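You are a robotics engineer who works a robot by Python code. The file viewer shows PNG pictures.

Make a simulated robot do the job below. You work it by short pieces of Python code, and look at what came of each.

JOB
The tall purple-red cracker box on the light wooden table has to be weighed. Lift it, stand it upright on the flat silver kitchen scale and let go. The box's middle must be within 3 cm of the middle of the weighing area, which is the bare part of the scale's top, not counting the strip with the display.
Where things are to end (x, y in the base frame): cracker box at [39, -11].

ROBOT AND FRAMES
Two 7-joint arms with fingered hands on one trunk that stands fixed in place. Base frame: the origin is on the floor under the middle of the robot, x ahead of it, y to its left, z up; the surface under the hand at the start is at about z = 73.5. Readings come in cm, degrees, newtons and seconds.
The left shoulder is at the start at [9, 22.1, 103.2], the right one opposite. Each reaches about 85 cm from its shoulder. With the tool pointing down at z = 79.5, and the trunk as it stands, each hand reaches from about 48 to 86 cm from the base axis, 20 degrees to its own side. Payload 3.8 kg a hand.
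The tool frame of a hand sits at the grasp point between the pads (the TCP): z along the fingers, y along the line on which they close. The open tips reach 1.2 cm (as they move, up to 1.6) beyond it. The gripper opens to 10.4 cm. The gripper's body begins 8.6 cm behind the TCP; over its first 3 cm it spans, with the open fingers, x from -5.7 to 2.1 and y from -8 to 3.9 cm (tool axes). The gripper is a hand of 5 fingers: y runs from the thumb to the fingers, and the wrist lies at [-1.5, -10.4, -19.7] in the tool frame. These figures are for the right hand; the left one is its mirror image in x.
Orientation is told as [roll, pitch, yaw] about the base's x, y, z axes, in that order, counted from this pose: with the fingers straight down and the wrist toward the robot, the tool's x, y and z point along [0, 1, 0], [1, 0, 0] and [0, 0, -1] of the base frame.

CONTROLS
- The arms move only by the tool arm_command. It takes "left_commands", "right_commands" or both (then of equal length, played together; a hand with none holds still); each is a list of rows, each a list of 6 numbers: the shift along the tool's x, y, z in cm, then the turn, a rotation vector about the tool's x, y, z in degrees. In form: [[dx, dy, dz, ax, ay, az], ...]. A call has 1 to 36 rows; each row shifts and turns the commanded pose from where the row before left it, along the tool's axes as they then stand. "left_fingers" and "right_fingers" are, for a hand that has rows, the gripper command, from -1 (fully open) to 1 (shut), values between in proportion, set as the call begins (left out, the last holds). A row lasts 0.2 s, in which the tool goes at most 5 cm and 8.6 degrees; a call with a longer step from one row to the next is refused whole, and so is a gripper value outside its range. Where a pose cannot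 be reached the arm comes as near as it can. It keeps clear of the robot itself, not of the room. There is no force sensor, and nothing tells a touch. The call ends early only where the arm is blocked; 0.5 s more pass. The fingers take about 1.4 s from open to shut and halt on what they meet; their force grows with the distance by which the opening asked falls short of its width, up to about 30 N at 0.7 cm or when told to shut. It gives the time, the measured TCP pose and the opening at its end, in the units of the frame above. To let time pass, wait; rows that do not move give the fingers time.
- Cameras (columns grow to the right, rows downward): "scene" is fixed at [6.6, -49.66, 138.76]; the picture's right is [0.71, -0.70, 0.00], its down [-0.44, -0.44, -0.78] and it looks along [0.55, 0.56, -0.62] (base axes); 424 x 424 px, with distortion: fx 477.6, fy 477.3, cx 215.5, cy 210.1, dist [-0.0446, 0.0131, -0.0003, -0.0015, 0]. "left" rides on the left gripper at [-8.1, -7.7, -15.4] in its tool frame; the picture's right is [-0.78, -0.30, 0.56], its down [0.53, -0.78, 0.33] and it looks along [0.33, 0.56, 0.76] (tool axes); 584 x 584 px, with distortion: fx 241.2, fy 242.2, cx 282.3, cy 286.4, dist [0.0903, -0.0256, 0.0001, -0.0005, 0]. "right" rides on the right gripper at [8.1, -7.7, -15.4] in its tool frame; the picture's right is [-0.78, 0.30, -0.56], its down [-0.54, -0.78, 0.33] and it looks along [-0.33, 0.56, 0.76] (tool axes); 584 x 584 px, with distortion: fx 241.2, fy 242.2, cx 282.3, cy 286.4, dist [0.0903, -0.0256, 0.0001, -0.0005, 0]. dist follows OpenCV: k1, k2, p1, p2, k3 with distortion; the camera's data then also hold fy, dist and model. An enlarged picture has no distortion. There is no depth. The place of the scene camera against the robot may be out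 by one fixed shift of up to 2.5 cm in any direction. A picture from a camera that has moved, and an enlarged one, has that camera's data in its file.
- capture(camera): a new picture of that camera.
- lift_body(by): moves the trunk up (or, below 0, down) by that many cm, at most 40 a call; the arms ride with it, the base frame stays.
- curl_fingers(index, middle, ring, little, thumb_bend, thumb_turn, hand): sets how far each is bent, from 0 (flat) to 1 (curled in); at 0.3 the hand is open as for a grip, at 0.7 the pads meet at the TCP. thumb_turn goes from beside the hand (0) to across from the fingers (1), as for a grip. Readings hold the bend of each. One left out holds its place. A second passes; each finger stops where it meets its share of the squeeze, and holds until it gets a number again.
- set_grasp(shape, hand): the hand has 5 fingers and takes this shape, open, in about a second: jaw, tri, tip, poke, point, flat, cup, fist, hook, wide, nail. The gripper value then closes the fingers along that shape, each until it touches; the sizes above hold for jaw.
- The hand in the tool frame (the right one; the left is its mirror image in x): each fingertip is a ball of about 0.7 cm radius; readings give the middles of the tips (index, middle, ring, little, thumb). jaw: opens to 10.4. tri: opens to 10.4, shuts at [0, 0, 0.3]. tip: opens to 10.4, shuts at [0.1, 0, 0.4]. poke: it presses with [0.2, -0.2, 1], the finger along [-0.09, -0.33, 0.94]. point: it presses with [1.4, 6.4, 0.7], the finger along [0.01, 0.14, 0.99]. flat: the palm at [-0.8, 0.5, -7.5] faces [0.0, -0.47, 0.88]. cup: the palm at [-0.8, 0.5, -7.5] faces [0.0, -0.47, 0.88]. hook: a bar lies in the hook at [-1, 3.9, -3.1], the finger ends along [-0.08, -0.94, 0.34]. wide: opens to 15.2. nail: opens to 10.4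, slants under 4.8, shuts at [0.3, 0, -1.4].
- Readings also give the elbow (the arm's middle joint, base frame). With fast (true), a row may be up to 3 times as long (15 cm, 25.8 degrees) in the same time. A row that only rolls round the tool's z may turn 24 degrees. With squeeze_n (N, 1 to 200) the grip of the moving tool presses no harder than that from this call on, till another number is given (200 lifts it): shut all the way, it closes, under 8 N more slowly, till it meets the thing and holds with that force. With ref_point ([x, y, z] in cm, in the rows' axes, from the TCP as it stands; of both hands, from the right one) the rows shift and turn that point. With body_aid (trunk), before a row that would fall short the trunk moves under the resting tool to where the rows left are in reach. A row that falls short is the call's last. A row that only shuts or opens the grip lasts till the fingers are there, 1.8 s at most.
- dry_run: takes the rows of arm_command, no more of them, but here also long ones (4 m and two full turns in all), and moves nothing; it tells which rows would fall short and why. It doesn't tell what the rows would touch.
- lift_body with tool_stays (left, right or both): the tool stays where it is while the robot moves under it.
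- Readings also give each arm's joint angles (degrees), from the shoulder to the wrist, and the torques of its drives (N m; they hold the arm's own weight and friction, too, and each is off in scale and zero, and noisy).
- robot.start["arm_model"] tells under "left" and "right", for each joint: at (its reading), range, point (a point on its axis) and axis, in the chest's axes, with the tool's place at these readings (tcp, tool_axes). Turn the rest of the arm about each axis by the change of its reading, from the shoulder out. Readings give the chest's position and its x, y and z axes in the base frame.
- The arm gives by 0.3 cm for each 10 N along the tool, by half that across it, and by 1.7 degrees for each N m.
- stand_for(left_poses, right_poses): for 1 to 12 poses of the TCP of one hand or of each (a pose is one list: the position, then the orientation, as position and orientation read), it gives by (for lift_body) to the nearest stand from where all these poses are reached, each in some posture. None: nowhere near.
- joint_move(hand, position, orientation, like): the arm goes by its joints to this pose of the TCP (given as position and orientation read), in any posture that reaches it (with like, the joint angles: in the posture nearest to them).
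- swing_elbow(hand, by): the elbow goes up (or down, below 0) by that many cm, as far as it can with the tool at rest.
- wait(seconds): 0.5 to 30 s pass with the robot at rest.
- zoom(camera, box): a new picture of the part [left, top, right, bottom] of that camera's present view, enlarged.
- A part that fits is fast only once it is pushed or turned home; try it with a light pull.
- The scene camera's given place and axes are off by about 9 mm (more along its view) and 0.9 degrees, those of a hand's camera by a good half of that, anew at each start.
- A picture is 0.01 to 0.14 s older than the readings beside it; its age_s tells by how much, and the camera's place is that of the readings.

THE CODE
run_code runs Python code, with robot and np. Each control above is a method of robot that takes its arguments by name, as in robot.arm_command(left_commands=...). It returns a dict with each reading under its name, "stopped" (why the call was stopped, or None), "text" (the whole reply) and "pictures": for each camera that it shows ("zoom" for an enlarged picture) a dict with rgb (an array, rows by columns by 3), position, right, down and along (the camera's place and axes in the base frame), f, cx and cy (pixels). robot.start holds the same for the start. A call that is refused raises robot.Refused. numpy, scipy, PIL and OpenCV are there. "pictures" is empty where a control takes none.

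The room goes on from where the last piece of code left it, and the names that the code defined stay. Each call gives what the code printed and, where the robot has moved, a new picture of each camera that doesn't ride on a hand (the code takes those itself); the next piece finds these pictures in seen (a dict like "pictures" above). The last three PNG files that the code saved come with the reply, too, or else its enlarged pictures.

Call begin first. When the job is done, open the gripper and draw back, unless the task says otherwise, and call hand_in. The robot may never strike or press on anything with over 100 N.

Request:
begin()

```text
The code runs in /workdir/runs/start0.
time: 0.0
left_position: [52.87, 20.41, 99.84]
left_orientation: [0.0, 0.0, 0.0]
left_finger_gap: 10.37
left_shape: jaw
left_bend: [0.3, 0.3, 0.3, 0.3, 0.3, 0.97]
left_fingertips: [[-0.64, 5.82, 0.27], [1.11, 5.85, 0.43], [2.8, 5.91, -0.06], [4.27, 5.67, -1.89], [-0.03, -5.87, 0.24]]
left_joint angles: [79.0, 41.7, -26.2, 118.0, 53.6, -115.2, 41.8]
left_joint torques: [13.17, 3.84, 5.97, 0.57, -0.55, 0.52, 0.09]
left_elbow: [30.63, 40.87, 95.2]
right_position: [55.5, -27.1, 98.92]
right_orientation: [0.1, 0.0, -0.1]
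right_finger_gap: 10.35
right_shape: jaw
right_bend: [0.3, 0.3, 0.3, 0.3, 0.3, 0.97]
right_fingertips: [[0.62, 5.74, 0.29], [-1.07, 5.86, 0.39], [-2.74, 5.96, -0.01], [-4.25, 5.66, -1.88], [0.0, -5.86, 0.17]]
right_joint angles: [72.6, 44.8, -17.7, 112.0, 51.7, -110.8, 29.7]
right_joint torques: [15.25, 5.44, 6.3, 1.78, -0.38, 0.87, 0.04]
right_elbow: [28.35, -42.16, 93.65]
trunk travel left (down, up): [-12.5, 33.1]
chest position: [5.24, -0.03, 104.23]
chest axes: [[0.9592, 0.0, -0.2826], [0.0, 1.0, 0.0], [0.2826, 0.0, 0.9592]]
at 0 s; pictures: scene
```

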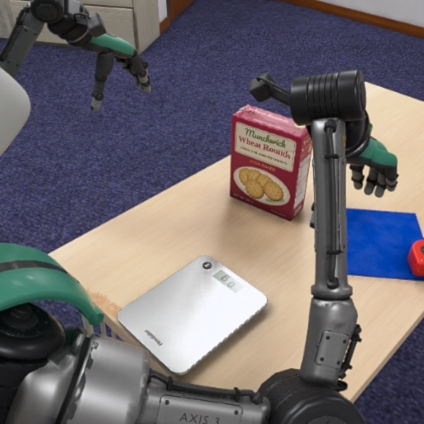

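```python
from PIL import Image
import json
print({k:v for k,v in robot.start.items() if k not in ('pictures','text')})
def save(p,name,scale=1):
    im=Image.fromarray(p['rgb'])
    if scale!=1: im=im.resize((int(im.width*scale),int(im.height*scale)),Image.LANCZOS)
    im.save(name)
s0=robot.start['pictures']['scene']
print({k:v for k,v in s0.items() if k!='rgb'})
L0=robot.capture(camera='left')['pictures']['left']
R0=robot.capture(camera='right')['pictures']['right']
print({k:v for k,v in L0.items() if k!='rgb'})
print({k:v for k,v in R0.items() if k!='rgb'})
save(s0,'s0.png',2.5);save(L0,'L0.png',1.5);save(R0,'R0.png',1.5)
```

```text
{'stopped': None, 'time': 0.0, 'left_position': [52.87, 20.41, 99.84], 'left_orientation': [0.0, 0.0, 0.0], 'left_finger_gap': 10.37, 'left_shape': 'jaw', 'left_bend': [0.3, 0.3, 0.3, 0.3, 0.3, 0.97], 'left_fingertips': [[-0.64, 5.82, 0.27], [1.11, 5.85, 0.43], [2.8, 5.91, -0.06], [4.27, 5.67, -1.89], [-0.03, -5.87, 0.24]], 'left_joint angles': [79.0, 41.7, -26.2, 118.0, 53.6, -115.2, 41.8], 'left_joint torques': [13.17, 3.84, 5.97, 0.57, -0.55, 0.52, 0.09], 'left_elbow': [30.63, 40.87, 95.2], 'right_position': [55.5, -27.1, 98.92], 'right_orientation': [0.1, 0.0, -0.1], 'right_finger_gap': 10.35, 'right_shape': 'jaw', 'right_bend': [0.3, 0.3, 0.3, 0.3, 0.3, 0.97], 'right_fingertips': [[0.62, 5.74, 0.29], [-1.07, 5.86, 0.39], [-2.74, 5.96, -0.01], [-4.25, 5.66, -1.88], [0.0, -5.86, 0.17]], 'right_joint angles': [72.6, 44.8, -17.7, 112.0, 51.7, -110.8, 29.7], 'right_joint torques': [15.25, 5.44, 6.3, 1.78, -0.38, 0.87, 0.04], 'right_elbow': [28.35, -42.16, 93.65], 'trunk travel left (down, up)': [-12.5, 33.1], 'chest position': [5.24, -0.03, 104.23], 'chest axes': [[0.9592, 0.0, -0.2826], [0.0, 1.0, 0.0], [0.2826, 0.0, 0.9592]], 'arm_model':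 {'left': {'at': [79.04, 41.68, -26.18, 117.95, 53.64, -115.17, 41.76], 'range': [[-66.0, 170.0], [-23.0, 147.0], [-147.0, 147.0], [2.0, 144.0], [-164.0, 164.0], [-115.0, 115.0], [-172.0, 172.0]], 'point': [[3.96, 15.21, 0.02], [3.96, 22.11, 0.02], [10.38, 27.94, -1.22], [26.73, 40.55, -1.68], [29.92, 35.51, 7.44], [31.29, 22.07, 25.19], [35.7, 22.07, 21.91]], 'axis': [[0.0, -1.0, 0.0], [0.1898, 0.0, 0.9818], [-0.7333, -0.665, 0.1418], [0.5022, -0.6703, -0.5464], [-0.0612, 0.6028, -0.7956], [-0.3969, -0.746, -0.5347], [-0.8029, -0.0001, 0.5962]], 'slides': [False, False, False, False, False, False, False], 'tcp': [46.88, 20.57, 9.21], 'tool_axes': [[-0.0001, 1.0, 0.0], [0.9593, 0.0001, 0.2824], [0.2824, 0.0, -0.9593]]}, 'right': {'at': [72.64, 44.78, -17.71, 111.97, 51.69, -110.77, 29.71], 'range': [[-66.0, 170.0], [-23.0, 147.0], [-147.0, 147.0], [2.0, 144.0], [-164.0, 164.0], [-115.0, 115.0], [-172.0, 172.0]], 'point': [[3.96, -15.21, 0.02], [3.96, -22.11, 0.02], [9.89, -28.28, -1.84], [25.19, -42.04, -3.66], [29.68, -38.87, 5.75], [34.13, -28.52, 25.01], [38.55, -28.52, 21.73]], 'axis': [[0.0, -1.0, 0.0], [-0.2981, 0.0, -0.9545], [0.6776, -0.7043, -0.2116], [-0.5498, -0.6762, 0.4903], [0.1995, 0.4637, 0.8632], [0.2956, -0.8684, 0.3981], [0.8028, -0.0001, -0.5963]], 'slides': [False, False, False, False, False, False, False], 'tcp': [49.72, -27.03, 9.03], 'tool_axes': [[-0.0002, 1.0, -0.0004], [0.9593, 0.0003, 0.2822], [0.2822, -0.0003, -0.9593]]}}}
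{'position': array([  6.6 , -49.66, 138.76]), 'right': array([ 0.7122, -0.702 ,  0.    ]), 'down': array([-0.4384, -0.4448, -0.781 ]), 'along': array([ 0.5483,  0.5563, -0.6245]), 'f': 477.6, 'cx': 215.5, 'cy': 210.1, 'fy': 477.3, 'dist': array([-0.0446,  0.0131, -0.0003, -0.0015,  0.    ]), 'model': 'radial', 'age_s': 0.106}
{'position': array([ 45.14,  12.43, 115.2 ]), 'right': array([-0.2962, -0.7764, -0.5562]), 'down': array([-0.7782,  0.5337, -0.3307]), 'along': array([ 0.5537,  0.3349, -0.7624]), 'f': 241.2, 'cx': 282.3, 'cy': 286.4, 'fy': 242.2, 'dist': array([ 0.0903, -0.0256,  0.0001, -0.0005,  0.    ]), 'model': 'radial', 'age_s': 0.041}
{'position': array([ 47.82, -18.8 , 114.22]), 'right': array([ 0.2945, -0.776 ,  0.5578]), 'down': array([-0.7771, -0.5342, -0.3328]), 'along': array([ 0.5563, -0.3355, -0.7603]), 'f': 241.2, 'cx': 282.3, 'cy': 286.4, 'fy': 242.2, 'dist': array([ 0.0903, -0.0256,  0.0001, -0.0005,  0.    ]), 'model': 'radial', 'age_s': 0.049}
at 0 s; pictures: s0.png, L0.png, R0.png
```

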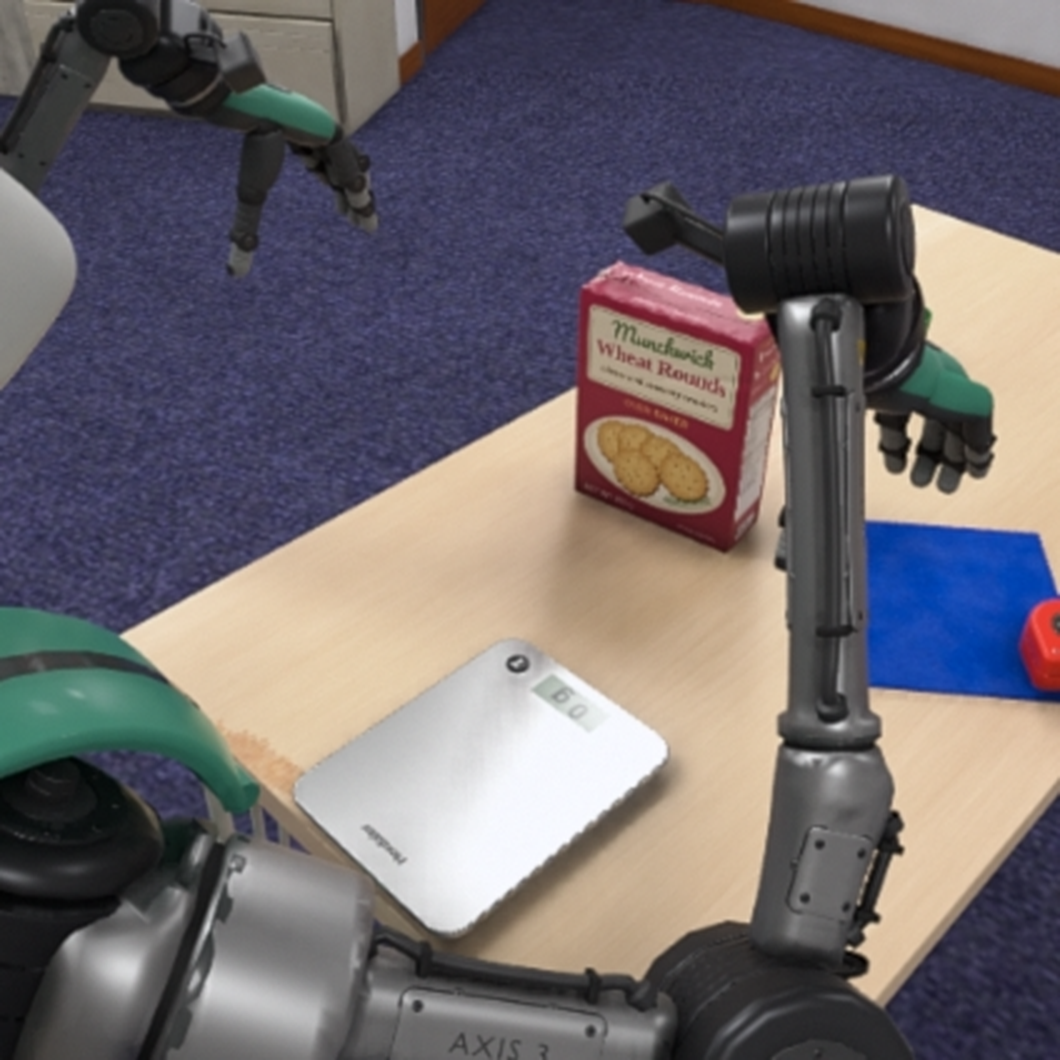

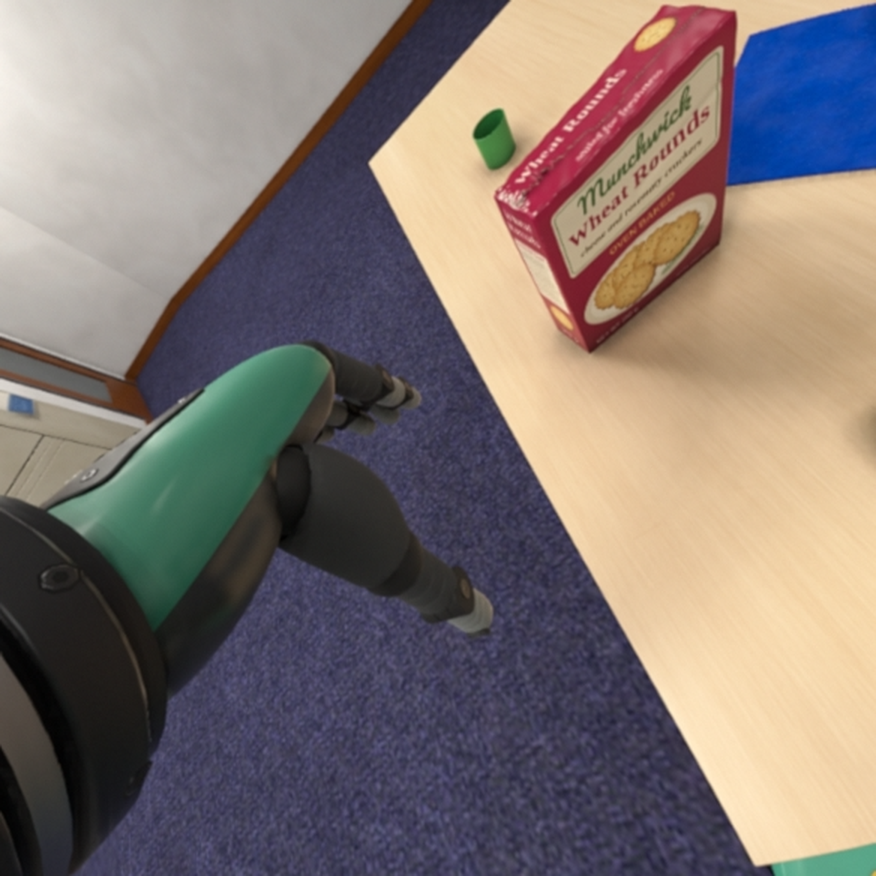

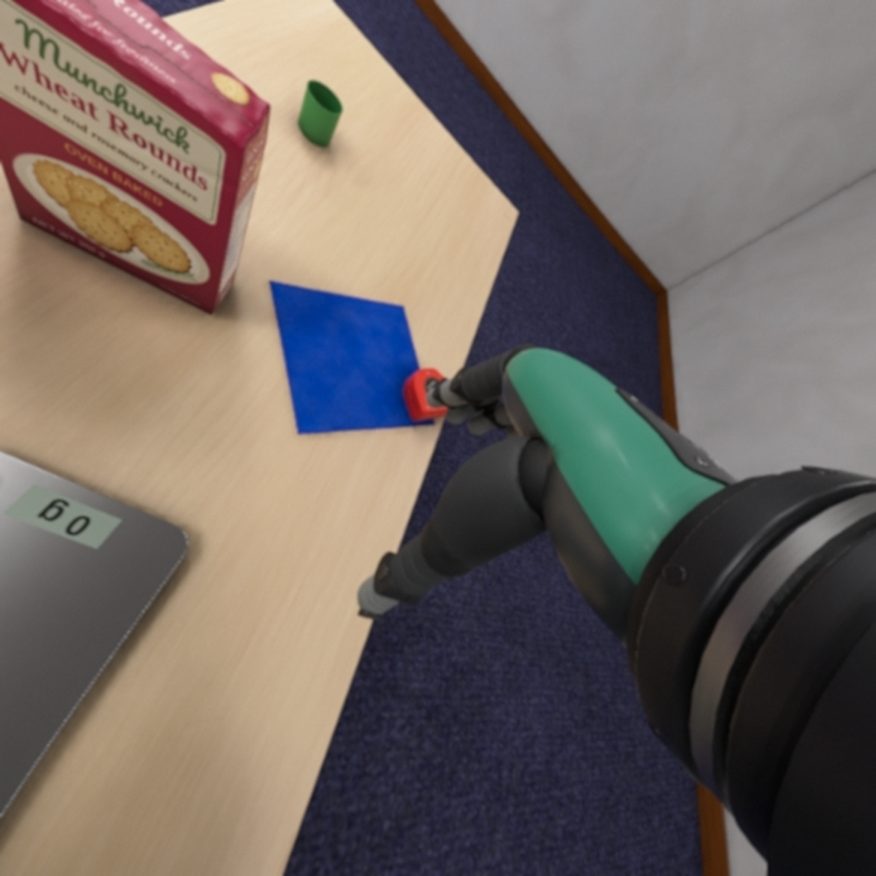

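```python
import cv2
def ray(p,u,v,s=1):
    u=(u+0.5)/s-0.5; v=(v+0.5)/s-0.5
    K=np.array([[p['f'],0,p['cx']],[0,p.get('fy',p['f']),p['cy']],[0,0,1]])
    d=np.array(p['dist'],float) if p.get('dist') is not None else np.zeros(5)
    x,y=cv2.undistortPointsIter(np.array([[[u,v]]],float),K,d,None,None,(3,100,1e-9))[0,0]
    r=x*np.array(p['right'])+y*np.array(p['down'])+np.array(p['along'])
    return np.array(p['position'],float),r/np.linalg.norm(r)
def onz(p,u,v,z,s=1):
    o,r=ray(p,u,v,s); return o+r*(z-o[2])/r[2]
def tri(*rs):
    A=np.zeros((3,3));b=np.zeros(3)
    for o,r in rs:
        M=np.eye(3)-np.outer(r,r);A+=M;b+=M@o
    X=np.linalg.solve(A,b)
    return X.round(2),[round(float(np.linalg.norm(np.cross(X-o,r))),2) for o,r in rs]
def proj(p,X):
    X=np.atleast_2d(X)-np.array(p['position'])
    c=np.stack([X@p['right'],X@p['down'],X@p['along']],1)
    K=np.array([[p['f'],0,p['cx']],[0,p.get('fy',p['f']),p['cy']],[0,0,1]])
    d=np.array(p['dist'],float) if p.get('dist') is not None else np.zeros(5)
    return cv2.projectPoints(c,np.zeros(3),np.zeros(3),K,d)[0][:,0]
S=lambda u,v:ray(s0,u,v,2.5);L=lambda u,v:ray(L0,u,v,1.5);R=lambda u,v:ray(R0,u,v,1.5)
print('FTL',tri(S(582,288),L(535,217)))
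print('FTR',tri(S(755,343),L(736,12),R(243,143)),tri(L(736,12),R(243,143)))
print('FBL',tri(S(576,488),L(590,351),R(22,219)),tri(L(590,351),R(22,219)))
print('FBR',tri(S(727,551),L(720,243),R(212,313)),tri(L(720,243),R(212,313)))
print('BTL',tri(S(620,263),L(497,192)))
print('BTR',tri(L(665,5),R(269,105)))
print('BBR',tri(S(757,517),R(233,284)))
print('cloth',tri(S(868,688),R(298,433)),tri(L(755,33),R(271,281)))
print('scale corner',tri(S(668,752),R(188,540)))
for uv in [(512,636),(672,752),(448,942),(288,793),(517,663),(568,702)]:
    print(uv,onz(s0,*uv,75.5,2.5))
z=robot.zoom(camera='scene',box=[105,235,285,390])['pictures']['zoom']
print({k:v for k,v in z.items() if k!='rgb'},z['rgb'].shape)
save(z,'z.png',2)
```

```text
FTL (array([67.82,  7.41, 96.02]), [0.51, 0.51])
FTR (array([71.47, -7.49, 95.39]), [0.99, 0.21, 1.02]) (array([72.64, -8.06, 94.82]), [0.11, 0.11])
FBL (array([69.41,  7.25, 75.58]), [1.56, 0.36, 1.24]) (array([70.59,  6.9 , 74.64]), [0.21, 0.21])
FBR (array([71.62, -7.49, 76.05]), [1.28, 0.14, 1.17]) (array([72.74, -8.04, 75.23]), [0.33, 0.33])
BTL (array([72.78,  8.06, 96.15]), [0.44, 0.44])
BTR (array([77.78, -7.08, 95.01]), [0.07, 0.07])
BBR (array([74.59, -7.75, 78.18]), [1.09, 1.09])
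cloth (array([ 67.59, -22.33,  73.12]), [0.55, 0.55]) (array([ 73.43, -12.01,  88.61]), [2.57, 2.57])
scale corner (array([ 51.68, -18.11,  75.64]), [1.13, 1.13])
(512, 636) [51.23624574 -1.39315558 75.5       ]
(672, 752) [ 51.15759496 -17.43493685  75.5       ]
(448, 942) [ 30.53286881 -17.66705321  75.5       ]
(288, 793) [30.27573197 -1.8380421  75.5       ]
(517, 663) [49.51446332 -3.74280701 75.5       ]
(568, 702) [49.40449858 -9.14599686 75.5       ]
{'position': array([  6.6 , -49.66, 138.76]), 'right': array([ 0.7122, -0.702 ,  0.    ]), 'down': array([-0.4384, -0.4448, -0.781 ]), 'along': array([ 0.5483,  0.5563, -0.6245]), 'f': 1116.5, 'cx': 259.8, 'cy': -29.3, 'age_s': 0.106} (424, 424, 3)
at 0 s; pictures: z.png
```

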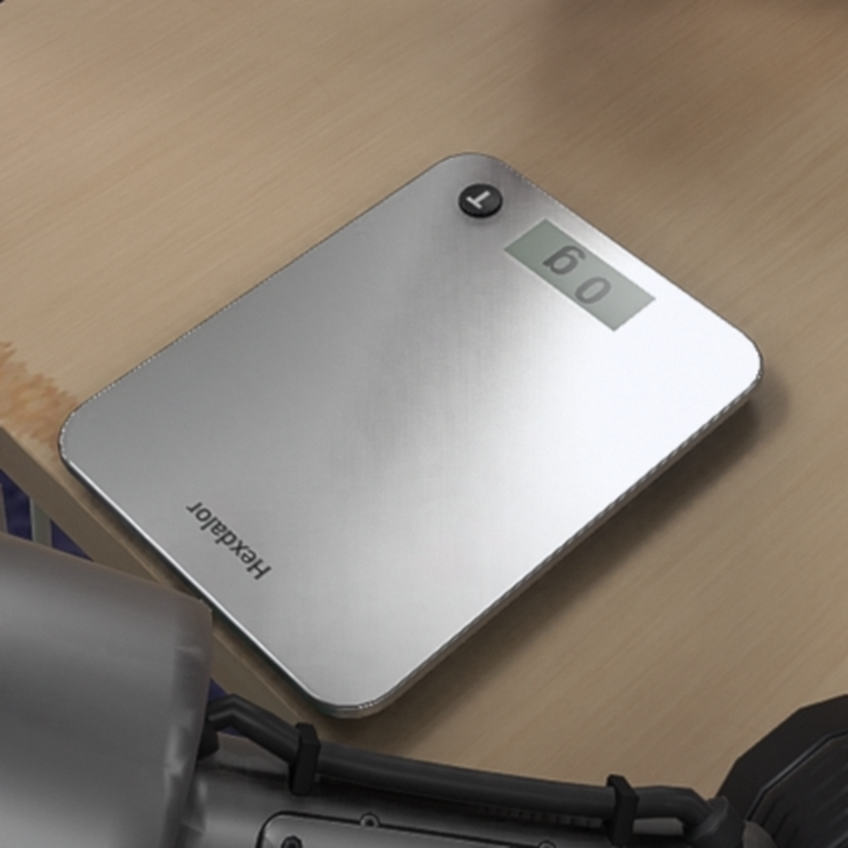

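```python
from scipy.spatial.transform import Rotation as Rot
R0m=np.array([[0,1,0],[1,0,0],[0,0,-1]],float).T
def Rm(o): return Rot.from_euler('xyz',o,degrees=True).as_matrix()@R0m
for hand in ['right','left']:
  for yaw in [9,0,30,60,90,-30,-60]:
    for pitch in [0]:
        poses=[[74,0,92,0,pitch,9],[74,0,100,0,pitch,9],[39,-11,100,0,pitch,yaw],[39,-11,93.5,0,pitch,yaw],[39,-11,104,0,pitch,yaw]]
        r=robot.stand_for(**{hand+'_poses':poses})
        print(hand,yaw,pitch,r['text'])
```

```text
right 9 0 by: None
right 0 0 by: None
right 30 0 by: None
right 60 0 by: None
right 90 0 by: None
right -30 0 by: None
right -60 0 by: None
left 9 0 by: None
left 0 0 by: None
left 30 0 by: None
left 60 0 by: None
left 90 0 by: None
left -30 0 by: None
left -60 0 by: None
at 0 s; pictures: scene
```

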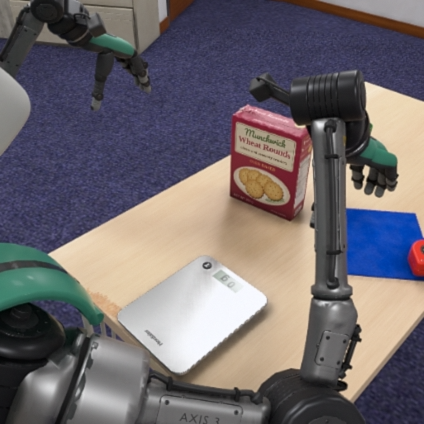

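```python
for hand in ['right','left']:
  for pitch in [0,-15,-30,-45,15]:
    out=[]
    for z in [92,100]:
        r=robot.stand_for(**{hand+'_poses':[[74,0,z,0,pitch,9]]}); out.append(r['by'])
    print(hand,'pick pitch',pitch,out)
  for pitch in [0,-15,-30,-45,15]:
    out=[]
    for yaw in [-90,-60,-30,0,30,60,90]:
        r=robot.stand_for(**{hand+'_poses':[[39,-11,94,0,pitch,yaw],[39,-11,100,0,pitch,yaw]]}); out.append((yaw,r['by']))
    print(hand,'place pitch',pitch,out)
```

```text
right pick pitch 0 [-10.0, None]
right pick pitch -15 [-10.0, 0.0]
right pick pitch -30 [0.0, 0.0]
right pick pitch -45 [0.0, 0.0]
right pick pitch 15 [None, None]
right place pitch 0 [(-90, 0.0), (-60, 0.0), (-30, 0.0), (0, -10.0), (30, -10.0), (60, 0.0), (90, 0.0)]
right place pitch -15 [(-90, 0.0), (-60, 0.0), (-30, 10.0), (0, 20.0), (30, 20.0), (60, -10.0), (90, 0.0)]
right place pitch -30 [(-90, 10.0), (-60, 0.0), (-30, 10.0), (0, 30.0), (30, 30.0), (60, 10.0), (90, 0.0)]
right place pitch -45 [(-90, 10.0), (-60, 10.0), (-30, 10.0), (0, 20.0), (30, 20.0), (60, 10.0), (90, 0.0)]
right place pitch 15 [(-90, 0.0), (-60, 0.0), (-30, 0.0), (0, 0.0), (30, 0.0), (60, 0.0), (90, 0.0)]
left pick pitch 0 [-10.0, None]
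left pick pitch -15 [-10.0, 0.0]
left pick pitch -30 [-10.0, 0.0]
left pick pitch -45 [0.0, 0.0]
left pick pitch 15 [None, None]
left place pitch 0 [(-90, 0.0), (-60, 0.0), (-30, 0.0), (0, 0.0), (30, 0.0), (60, 0.0), (90, 10.0)]
left place pitch -15 [(-90, 0.0), (-60, 0.0), (-30, 0.0), (0, 10.0), (30, 0.0), (60, None), (90, None)]
left place pitch -30 [(-90, 0.0), (-60, 0.0), (-30, 0.0), (0, 10.0), (30, 10.0), (60, None), (90, None)]
left place pitch -45 [(-90, 0.0), (-60, 0.0), (-30, 10.0), (0, 10.0), (30, None), (60, None), (90, None)]
left place pitch 15 [(-90, 0.0), (-60, 0.0), (-30, 0.0), (0, 0.0), (30, 0.0), (60, 0.0), (90, 0.0)]
at 0 s; pictures: scene
```

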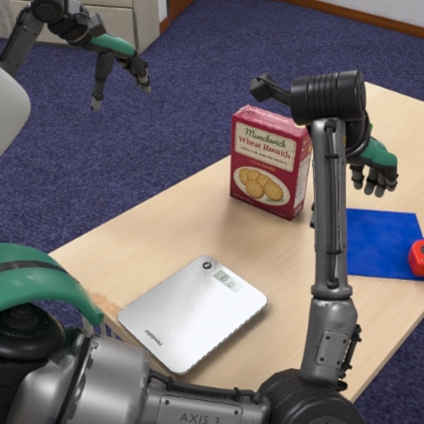

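```python
for hand,sg in [('right',1),('left',-1)]:
  for roll in [15,30,45,60,90]:
    out=[]
    for z in [91,97,100]:
        r=robot.stand_for(**{hand+'_poses':[[74,-sg*2,z,sg*roll,0,9]]}); out.append(r['by'])
    o2=[]
    for yaw in [-90,-60,-30,0,30,60,90]:
        r=robot.stand_for(**{hand+'_poses':[[39,-11,93,sg*roll,0,yaw],[39,-11,98,sg*roll,0,yaw]]}); o2.append((yaw,r['by']))
    print(hand,'roll',roll,out,o2)
def rows_to(p0,o0,p1,o1,n=1):
    A=Rm(o0);B=Rm(o1)
    rv=Rot.from_matrix(A.T@B).as_rotvec()/n
    rows=[];C=A.copy();d=(np.array(p1,float)-np.array(p0,float))/n
    for i in range(n):
        rows.append([float(x) for x in list(C.T@d)+list(np.degrees(rv))]);C=C@Rot.from_rotvec(rv).as_matrix()
    return rows
def path_rows(poses,n=1):
    rows=[]
    for a,b in zip(poses[:-1],poses[1:]): rows+=rows_to(a[:3],a[3:],b[:3],b[3:],n)
    return rows
st=robot.start
cur=st['right_position']+st['right_orientation']
print(robot.dry_run(right_commands=path_rows([cur,[60,-15,101,0,0,0],[74,0,99,0,0,9],[74,0,92,0,0,9],[74,0,97,0,0,9],[55,-5,99,0,0,0],[39,-11,98,0,0,-30],[39,-11,93,0,0,-30]],2))['text'])
```

```text
right roll 15 [-10.0, 0.0, 0.0] [(-90, 0.0), (-60, 0.0), (-30, 20.0), (0, -10.0), (30, 0.0), (60, 0.0), (90, 0.0)]
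right roll 30 [-10.0, -10.0, 0.0] [(-90, 0.0), (-60, 20.0), (-30, 20.0), (0, 20.0), (30, 0.0), (60, 0.0), (90, 0.0)]
right roll 45 [-10.0, -10.0, -10.0] [(-90, 20.0), (-60, 20.0), (-30, 30.0), (0, 20.0), (30, 0.0), (60, 0.0), (90, 0.0)]
right roll 60 [-10.0, -10.0, -10.0] [(-90, 10.0), (-60, 20.0), (-30, 20.0), (0, 10.0), (30, 0.0), (60, 0.0), (90, 0.0)]
right roll 90 [-10.0, -10.0, -10.0] [(-90, 10.0), (-60, 20.0), (-30, 20.0), (0, 10.0), (30, 0.0), (60, 0.0), (90, -10.0)]
left roll 15 [-10.0, 0.0, 0.0] [(-90, 0.0), (-60, 0.0), (-30, 0.0), (0, 0.0), (30, 0.0), (60, 0.0), (90, 0.0)]
left roll 30 [-10.0, -10.0, 0.0] [(-90, 0.0), (-60, 0.0), (-30, 0.0), (0, 0.0), (30, 0.0), (60, 0.0), (90, 0.0)]
left roll 45 [-10.0, -10.0, -10.0] [(-90, -10.0), (-60, 0.0), (-30, 0.0), (0, 0.0), (30, 0.0), (60, 0.0), (90, 10.0)]
left roll 60 [-10.0, -10.0, -10.0] [(-90, -10.0), (-60, 0.0), (-30, 0.0), (0, 10.0), (30, 0.0), (60, 10.0), (90, None)]
left roll 90 [-10.0, -10.0, -10.0] [(-90, -10.0), (-60, 0.0), (-30, 0.0), (0, 10.0), (30, 30.0), (60, 10.0), (90, None)]
every row is in reach
right fingertips at the last pose, as now bent (base frame): [[44.3, -13.3, 92.7], [43.5, -14.9, 92.6], [42.7, -16.3, 93.0], [41.7, -17.5, 94.9], [33.8, -8.0, 92.8]]
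at 0 s; pictures: scene
```

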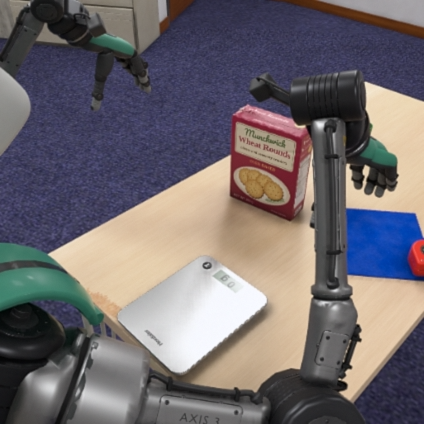

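```python
for yaw in [-45,-30,-15,0,15,30,60,90]:
    print(yaw,robot.dry_run(right_commands=path_rows([cur,[60,-15,101,0,0,0],[74.5,0,99,0,0,9],[74.5,0,91,0,0,9],[74.5,0,97,0,0,9],[55,-5,98,0,0,yaw/2],[39,-11,98,0,0,yaw],[39,-11,93,0,0,yaw],[39,-11,102,0,0,yaw],[50,-28,104,0,0,0]],3))['text'].split('right fingertips')[0])
```

```text
-45 every row is in reach

-30 every row is in reach

-15 every row is in reach

0 right hand would fall short: row 20, 21 (row 20: joint 4 at its end (1 is at the shoulder); short by 0.9 cm and 0.0 degrees; another posture of the arm reaches the last pose; with body_aid the robot looks for a place from which the rows are in reach)

15 right hand would fall short: row 20, 21 (row 20: joint 4 at its end (1 is at the shoulder); short by 1.7 cm and 0.0 degrees; another posture of the arm reaches the last pose; with body_aid the robot looks for a place from which the rows are in reach)

30 right hand would fall short: row 20, 21 (row 20: joint 4 at its end (1 is at the shoulder); short by 0.5 cm and 0.0 degrees; another posture of the arm reaches the last pose; with body_aid the robot looks for a place from which the rows are in reach)

60 every row is in reach

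90 every row is in reach
at 0 s; pictures: scene
```

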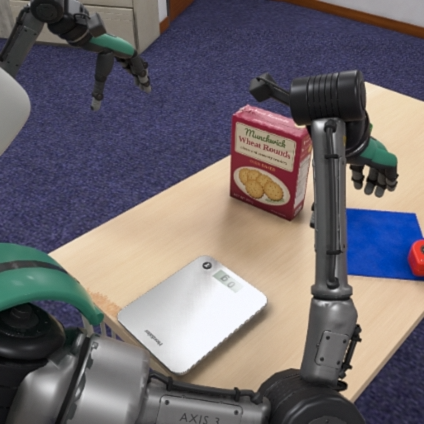

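```python
curL=st['left_position']+st['left_orientation']
for yaw in [-30,-15,0,9]:
    print(yaw,robot.dry_run(left_commands=path_rows([curL,[60,10,101,0,0,0],[74.5,0,99,0,0,9],[74.5,0,91,0,0,9],[74.5,0,97,0,0,9],[55,-5,98,0,0,yaw/2],[39,-11,98,0,0,yaw],[39,-11,93,0,0,yaw],[39,-11,102,0,0,yaw],[50,18,104,0,0,0]],3))['text'].split('left fingertips')[0])
# look poses for right hand
for tgt in [[50,-25,100,0,15,30],[50,-25,100,0,0,45],[48,-22,100,0,0,60],[50,-28,98,20,0,30]]:
    A=Rm(tgt[3:]);print(tgt,'cam',(np.array(tgt[:3])+A@[8.1,-7.7,-15.4]).round(1),(A@[-0.33,0.56,0.76]).round(2),robot.dry_run(right_commands=path_rows([cur,tgt],3))['text'].split('right fingertips')[0])
```

```text
-30 every row is in reach

-15 every row is in reach

0 every row is in reach

9 every row is in reach

[50, -25, 100, 0, 15, 30] cam [ 43.  -19.7 116.9] [ 0.46 -0.11 -0.88] every row is in reach

[50, -25, 100, 0, 0, 45] cam [ 38.8 -24.7 115.4] [ 0.63  0.16 -0.76] every row is in reach

[48, -22, 100, 0, 0, 60] cam [ 37.1 -24.6 115.4] [ 0.57  0.32 -0.76] every row is in reach

[50, -28, 98, 20, 0, 30] cam [ 42.2 -29.8 115.2] [ 0.51  0.24 -0.83] every row is in reach
at 0 s; pictures: scene
```

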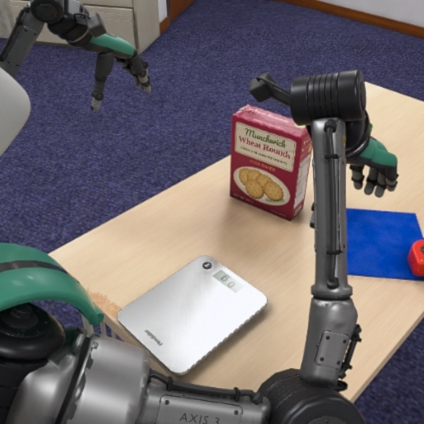

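```python
pose={'left':list(curL),'right':list(cur)}
last={}
def upd(r):
    global last
    last=r
    for h in ('left','right'):
        if h+'_position' in r: pose[h]=list(r[h+'_position'])+list(r[h+'_orientation'])
def show(r,h):
    print('t',r['time'],'stopped',r['stopped'],h,r[h+'_position'],r[h+'_orientation'],'gap',r[h+'_finger_gap'],'elbow',r[h+'_elbow'],'joints',r[h+'_joint angles'])
def plan(h,tgts,step=2.5,ang=5):
    rows=[];a=pose[h]
    for b in tgts:
        d=np.linalg.norm(np.array(b[:3])-a[:3]);an=np.degrees(Rot.from_matrix(Rm(a[3:]).T@Rm(b[3:])).magnitude())
        n=max(1,int(np.ceil(max(d/step,an/ang))))
        rows+=rows_to(a[:3],a[3:],b[:3],b[3:],n);a=b
    return rows
def move(h,*tgts,step=2.5,ang=5,**kw):
    rows=plan(h,tgts,step,ang)
    assert len(rows)<=36,len(rows)
    t=robot.dry_run(**{h+'_commands':rows})['text']
    if 'every row is in reach' not in t:
        print('NOT MOVED',t);return None
    r=robot.arm_command(**{h+'_commands':rows},**kw);upd(r);show(r,h);return r
def cap(c): return robot.capture(camera=c)['pictures'][c]
r=move('right',[50,-33,98,0,0,70])
print(r['text'])
R1=cap('right');save(R1,'R1.png',2)
```

```text
t 3.4 stopped None right [49.91, -32.96, 97.97] [0.0, 0.0, 70.1] gap 10.35 elbow [22.35, -47.62, 96.92] joints [71.2, 61.9, -16.9, 94.4, 103.4, -104.8, -39.6]
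time: 3.4
left_position: [52.91, 20.4, 99.81]
left_orientation: [0.0, 0.0, 0.0]
left_finger_gap: 10.37
left_shape: jaw
left_bend: [0.3, 0.3, 0.3, 0.3, 0.3, 0.97]
left_fingertips: [[-0.64, 5.82, 0.27], [1.11, 5.85, 0.43], [2.8, 5.91, -0.06], [4.27, 5.67, -1.89], [-0.03, -5.87, 0.24]]
left_joint angles: [79.3, 41.6, -26.2, 117.9, 53.7, -115.3, 41.7]
left_joint torques: [12.91, 3.29, 5.99, 0.8, -0.56, 0.55, 0.08]
left_elbow: [30.52, 40.7, 95.1]
right_position: [49.91, -32.96, 97.97]
right_orientation: [0.0, 0.0, 70.1]
right_finger_gap: 10.35
right_shape: jaw
right_bend: [0.3, 0.3, 0.3, 0.3, 0.3, 0.97]
right_fingertips: [[0.62, 5.74, 0.29], [-1.07, 5.86, 0.39], [-2.74, 5.96, -0.01], [-4.25, 5.66, -1.88], [0.0, -5.86, 0.17]]
right_joint angles: [71.2, 61.9, -16.9, 94.4, 103.4, -104.8, -39.6]
right_joint torques: [14.19, 8.19, 7.09, 1.49, 0.58, 0.67, 0.05]
right_elbow: [22.35, -47.62, 96.92]
right joints allow a turn about the tool's z of: [110.0, -50.0]
trunk travel left (down, up): [-12.5, 33.1]
chest position: [5.12, 0.01, 104.25]
chest axes: [[0.9588, 0.0001, -0.2842], [0.0, 1.0, 0.0001], [0.2842, -0.0001, 0.9588]]
at 3 s; pictures: scene, R1.png
```

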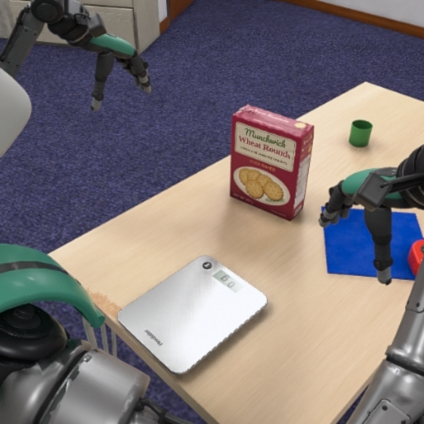

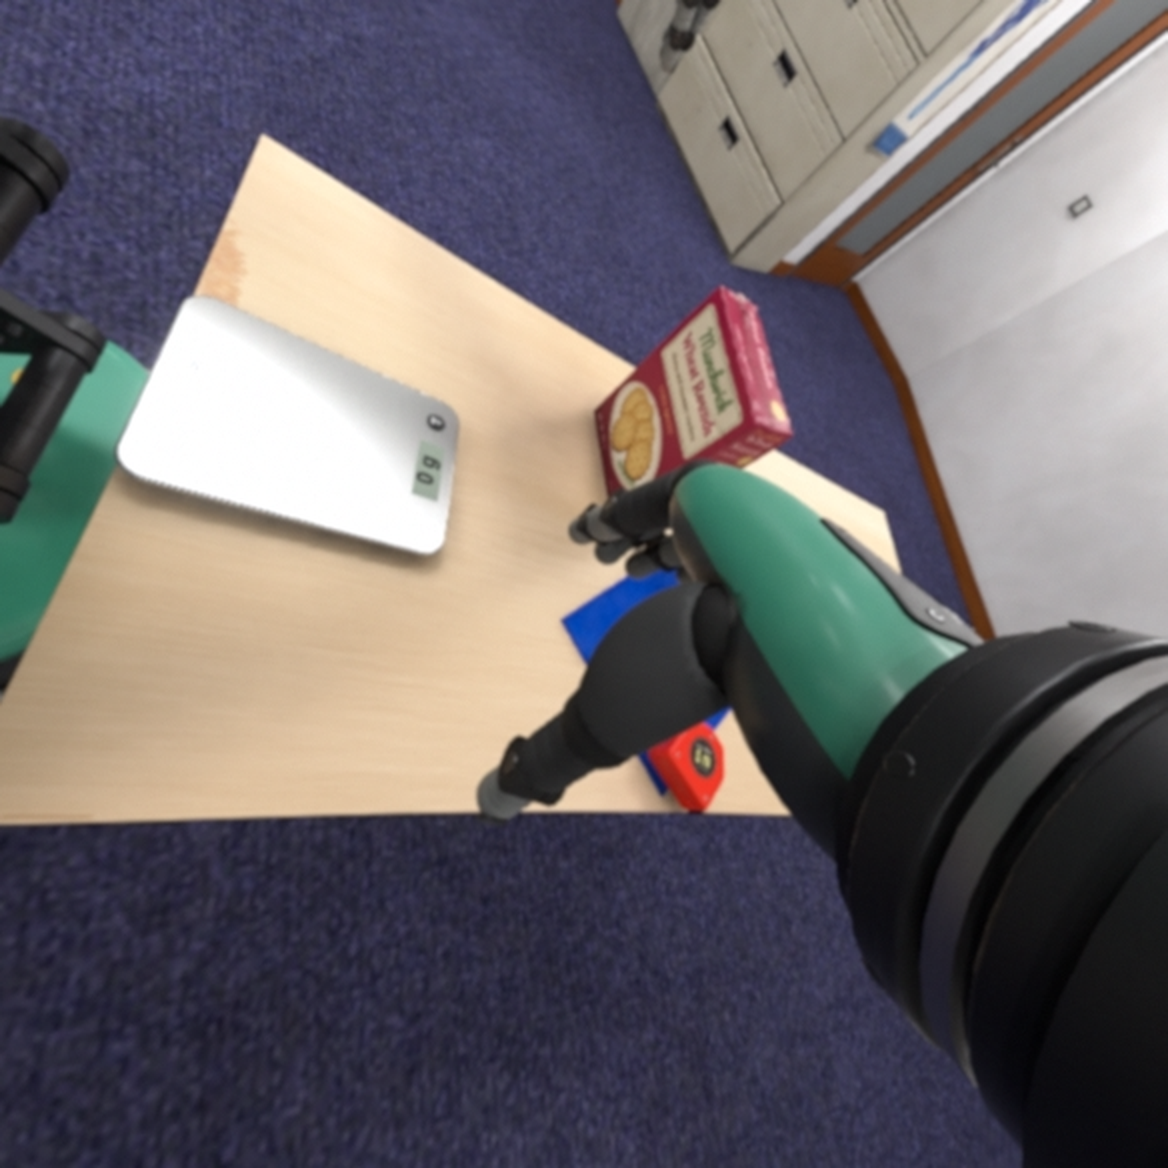

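```python
Z=lambda u,v:ray(z,u,v,2);Q=lambda u,v:ray(R1,u,v,2)
for a,b,c in [((36,485),(447,448),(544,220)),((122,520),(437,502),(656,298)),((97,549),(411,492),(615,331)),((6,513),(420,440),(503,250))]:
    print('disp',tri(R(*a),Q(*b)),tri(R(*a),Q(*b),Z(*c)))
print('table corner',tri(Q(263,134),L(755,865)))
print('cloth',tri(Q(562,621),R(298,433)))
print('FTL',tri(Q(722,286),L(535,217)))
print('FBL',tri(Q(595,412),L(590,351)))
print('BTR',tri(Q(793,434),L(665,5),R(269,105)))
print('FTR',tri(Q(755,425),L(736,12),R(243,143)))
r=move('left',[60,6,103,0,0,9])
L1=cap('left');save(L1,'L1.png',2)
zr=robot.zoom(camera='right',box=[40,120,250,330])['pictures']['zoom'];save(zr,'zr.png',1.5)
```

```text
Traceback (most recent call last):
  File "code9", line 4, in <module>
    print('disp',tri(R(*a),Q(*b)),tri(R(*a),Q(*b),Z(*c)))
                                                  ~^^^^
  File "code9", line 2, in <lambda>
    Z=lambda u,v:ray(z,u,v,2);Q=lambda u,v:ray(R1,u,v,2)
                 ~~~^^^^^^^^^
  File "code2", line 5, in ray
    K=np.array([[p['f'],0,p['cx']],[0,p.get('fy',p['f']),p['cy']],[0,0,1]])
                 ~^^^^^
TypeError: 'int' object is not subscriptable
at 3 s; pictures: none, as the robot has not moved
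```

```python
zs=robot.zoom(camera='scene',box=[105,235,285,390])['pictures']['zoom']
Z=lambda u,v:ray(zs,u,v,2);Q=lambda u,v:ray(R1,u,v,2)
for a,b,c in [((36,485),(447,448),(544,220)),((122,520),(437,502),(656,298)),((97,549),(411,492),(615,331)),((6,513),(420,440),(503,250))]:
    print('disp',tri(R(*a),Q(*b)),tri(R(*a),Q(*b),Z(*c)))
print('table corner',tri(Q(263,134),L(755,865)))
print('cloth',tri(Q(562,621),R(298,433)))
print('FTL',tri(Q(722,286),L(535,217)))
print('FBL',tri(Q(595,412),L(590,351)))
print('BTR',tri(Q(793,434),L(665,5),R(269,105)))
print('FTR',tri(Q(755,425),L(736,12),R(243,143)))
r=move('left',[60,6,103,0,0,9])
L1=cap('left');save(L1,'L1.png',2)
zr=robot.zoom(camera='right',box=[40,120,250,330])['pictures']['zoom'];save(zr,'zr.png',1.5)
```

```text
disp (array([51.34, -8.37, 76.25]), [0.68, 0.68]) (array([51.27, -7.27, 75.14]), [1.32, 0.24, 1.16])
disp (array([ 51.33, -13.92,  75.59]), [0.72, 0.72]) (array([ 51.13, -13.31,  75.4 ]), [1.23, 0.45, 1.13])
disp (array([ 48.95, -13.93,  75.79]), [0.75, 0.75]) (array([ 48.76, -13.32,  75.47]), [1.23, 0.44, 1.05])
disp (array([49.09, -8.12, 75.51]), [0.77, 0.77]) (array([48.94, -7.24, 74.92]), [1.32, 0.43, 1.14])
table corner (array([30.8 , 19.22, 74.61]), [0.09, 0.09])
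cloth (array([ 66.11, -21.68,  73.9 ]), [0.62, 0.62])
FTL (array([69.65,  7.02, 94.8 ]), [0.3, 0.3])
FBL (array([69.7 ,  7.01, 74.93]), [0.39, 0.39])
BTR (array([77.37, -6.96, 94.96]), [0.56, 0.34, 0.29])
FTR (array([72.36, -7.97, 94.63]), [0.65, 0.21, 0.44])
t 5.4 stopped None left [60.02, 6.25, 103.09] [0.0, 0.1, 9.1] gap 10.37 elbow [36.51, 31.38, 106.4] joints [109.3, 23.4, -60.8, 91.0, 55.6, -107.4, 62.4]
at 5 s; pictures: scene, L1.png, zr.png
```

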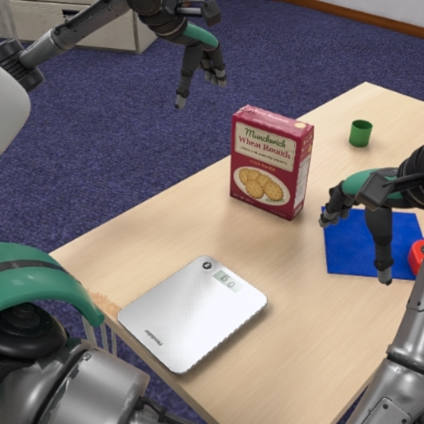

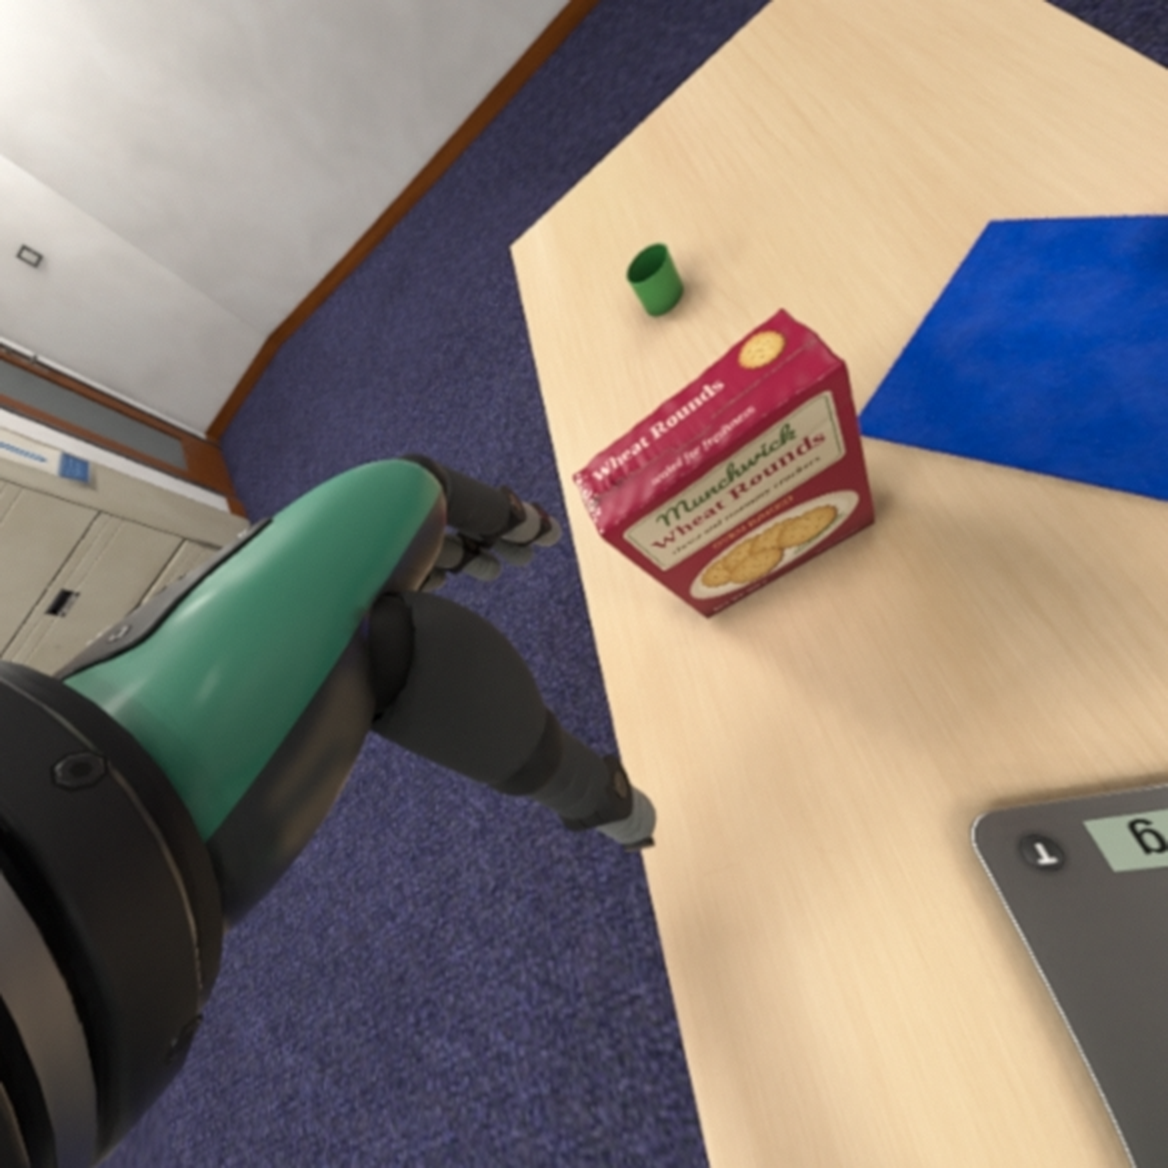

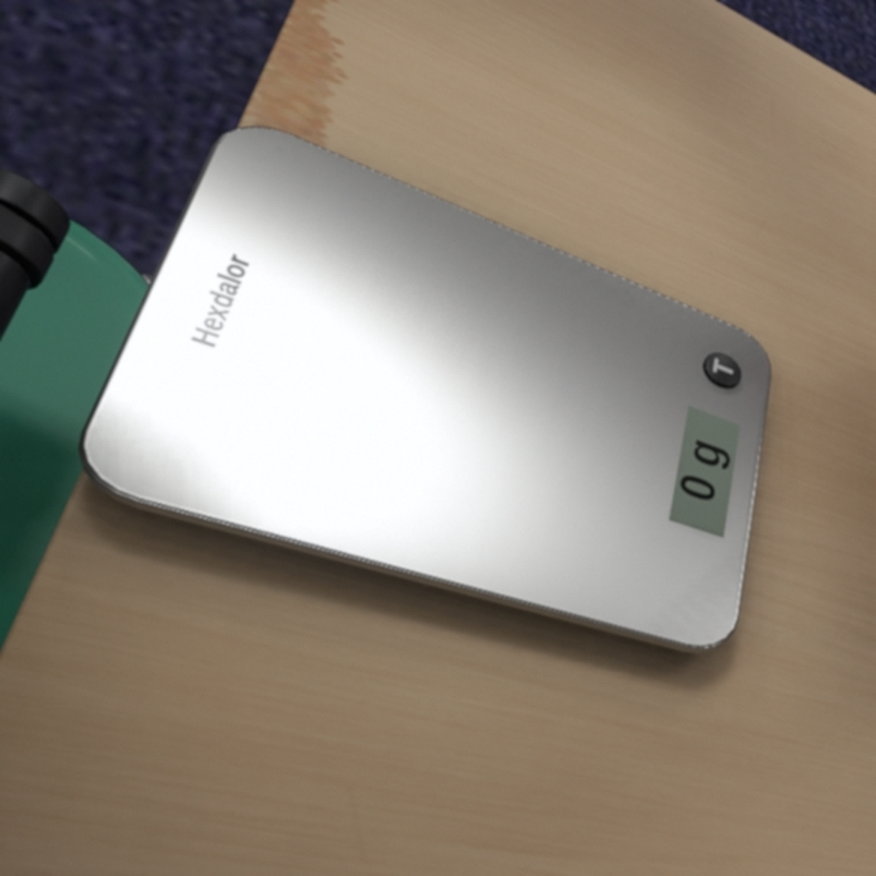

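```python
from scipy.optimize import least_squares
s1=seen['scene']
views={'S':(s0,2.5,'s'),'S1':(s1,1,'s'),'Z':(zs,2,'s'),'L0':(L0,1.5,'l'),'L1':(L1,2,'l'),'R0':(R0,1.5,'r'),'R1':(R1,2,'r'),'ZR':(zr,1.5,'r')}
obs={
'FTL':{'S':(582,288),'L0':(535,217),'R1':(722,286),'L1':(603,536)},
'FTR':{'L0':(736,12),'R0':(243,143),'R1':(755,425),'L1':(846,362)},
'FBL':{'S':(576,488),'L0':(590,351),'R0':(22,219),'R1':(595,412),'L1':(708,617)},
'FBR':{'S':(727,551),'L0':(720,243),'R0':(212,313),'L1':(875,522)},
'BTL':{'S':(620,263),'L0':(497,192),'L1':(572,475)},
'BTR':{'L0':(665,5),'R0':(269,105),'R1':(793,434),'L1':(783,309),'S1':(314,125)},
'dFL':{'R0':(36,485),'Z':(544,220),'ZR':(740,423),'L1':(1084,821)},
'dFR':{'R0':(122,520),'Z':(656,298),'ZR':(724,538)},
'dNR':{'R0':(97,549),'Z':(615,331),'ZR':(668,520)},
'dNL':{'R0':(6,513),'Z':(503,250),'ZR':(688,405),'L1':(1114,872)},
'H':{'Z':(266,578),'ZR':(205,345)},
'clB':{'R0':(403,306),'L1':(990,221),'L0':(750,35)},
'clN':{'R0':(298,433),'R1':(562,621),'S1':(327,273)},
'clA':{'R0':(271,281),'S1':(320.5,206.5)},
'tFL':{'L0':(369,163),'L1':(510,247),'S1':(366,82),'R1':(884,511)},
'tNL':{'R1':(263,134),'L0':(755,865)},
}
names=list(obs)
def corr(p,c):
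    M=np.stack([p['right'],p['down'],p['along']],1).astype(float)
    q=dict(p);q['position']=np.array(p['position'])+M@c[:3]
    M2=M@Rot.from_rotvec(np.radians(c[3:])).as_matrix()
    q['right'],q['down'],q['along']=M2.T
    return q
def res(x,verbose=False):
    C={'s':x[:6],'l':x[6:12],'r':x[12:18]};P=x[18:].reshape(-1,3);out=[]
    V={k:corr(p,C[c]) for k,(p,s,c) in views.items()}
    for n,X in zip(names,P):
        for k,uv in obs[n].items():
            s=views[k][1];e=proj(V[k],X)[0]-((np.array(uv)+0.5)/s-0.5)
            sg=2.0 if k in('Z','ZR') else 1.0
            out+=list(e/sg)
            if verbose and np.abs(e/sg).max()>1.5: print(n,k,e.round(1))
    out+=list(x[:3]/1.3)+list(x[3:6]/0.6)+list(x[6:9]/0.35)+list(x[9:12]/0.35)+list(x[12:15]/0.35)+list(x[15:18]/0.35)
    return np.array(out)
P0=[tri(*[ray(views[k][0],*uv,views[k][1]) for k,uv in obs[n].items()])[0] for n in names]
sol=least_squares(res,np.r_[np.zeros(18),np.ravel(P0)],loss='soft_l1')
res(sol.x,True)
CC={'scene':sol.x[:6],'left':sol.x[6:12],'right':sol.x[12:18]};print({k:v.round(2) for k,v in CC.items()})
PT=dict(zip(names,sol.x[18:].reshape(-1,3)))
for n in names: print(n,PT[n].round(2))
zt=np.mean([PT[k][2] for k in ('dFL','dFR','dNR','dNL')])
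for uv in [(230,126),(768,345),(728,648),(88,485)]: print(onz(corr(zr,CC['right']),*uv,zt,1.5).round(1))
```

```text
FTR R0 [0.2 1.8]
BTL L1 [1.6 0.2]
{'scene': array([ 0.57,  0.93, -2.  , -0.09,  0.72,  0.05]), 'left': array([-0.18,  0.46,  0.57, -0.47,  0.12, -0.08]), 'right': array([ 0.21,  0.99, -0.67, -0.21, -0.17, -0.13])}
FTL [70.42  7.52 93.78]
FTR [73.19 -7.83 93.61]
FBL [70.45  7.53 73.3 ]
FBR [73.07 -7.88 73.4 ]
BTL [75.89  8.37 93.89]
BTR [78.53 -6.79 93.89]
dFL [50.89 -8.57 74.94]
dFR [ 50.82 -14.53  75.04]
dNR [ 48.41 -14.55  75.09]
dNL [48.53 -8.55 74.91]
H [ 32.11 -13.57  74.99]
clB [ 95.23 -26.    73.17]
clN [ 65.96 -22.42  73.08]
clA [81.78 -9.85 73.6 ]
tFL [151.48  20.23  72.46]
tNL [30.27 19.85 73.3 ]
[30.3 -3.9 75. ]
[51.6 -3.5 75. ]
[ 51.6 -19.6  75. ]
[ 30.8 -19.8  75. ]
at 5 s; pictures: none, as the robot has not moved
```

```python
r=move('left',[68,1.5,101,0,0,10],[74.5,0.3,98,0,0,10],step=2)
L2=cap('left');save(L2,'L2.png',1.5)
zr2=robot.zoom(camera='right',box=[270,80,450,260])['pictures']['zoom'];save(zr2,'zr2.png',1.5)
zs2=robot.zoom(camera='scene',box=[190,40,370,230])['pictures']['zoom'];save(zs2,'zs2.png',2)
```

```text
t 7.7 stopped None left [74.23, 0.17, 97.97] [0.1, 0.2, 9.9] gap 10.37 elbow [37.54, 17.42, 108.52] joints [114.5, -3.9, -69.8, 35.5, 51.2, -82.7, 46.4]
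at 9 s; pictures: scene, L2.png, zr2.png, zs2.png
```

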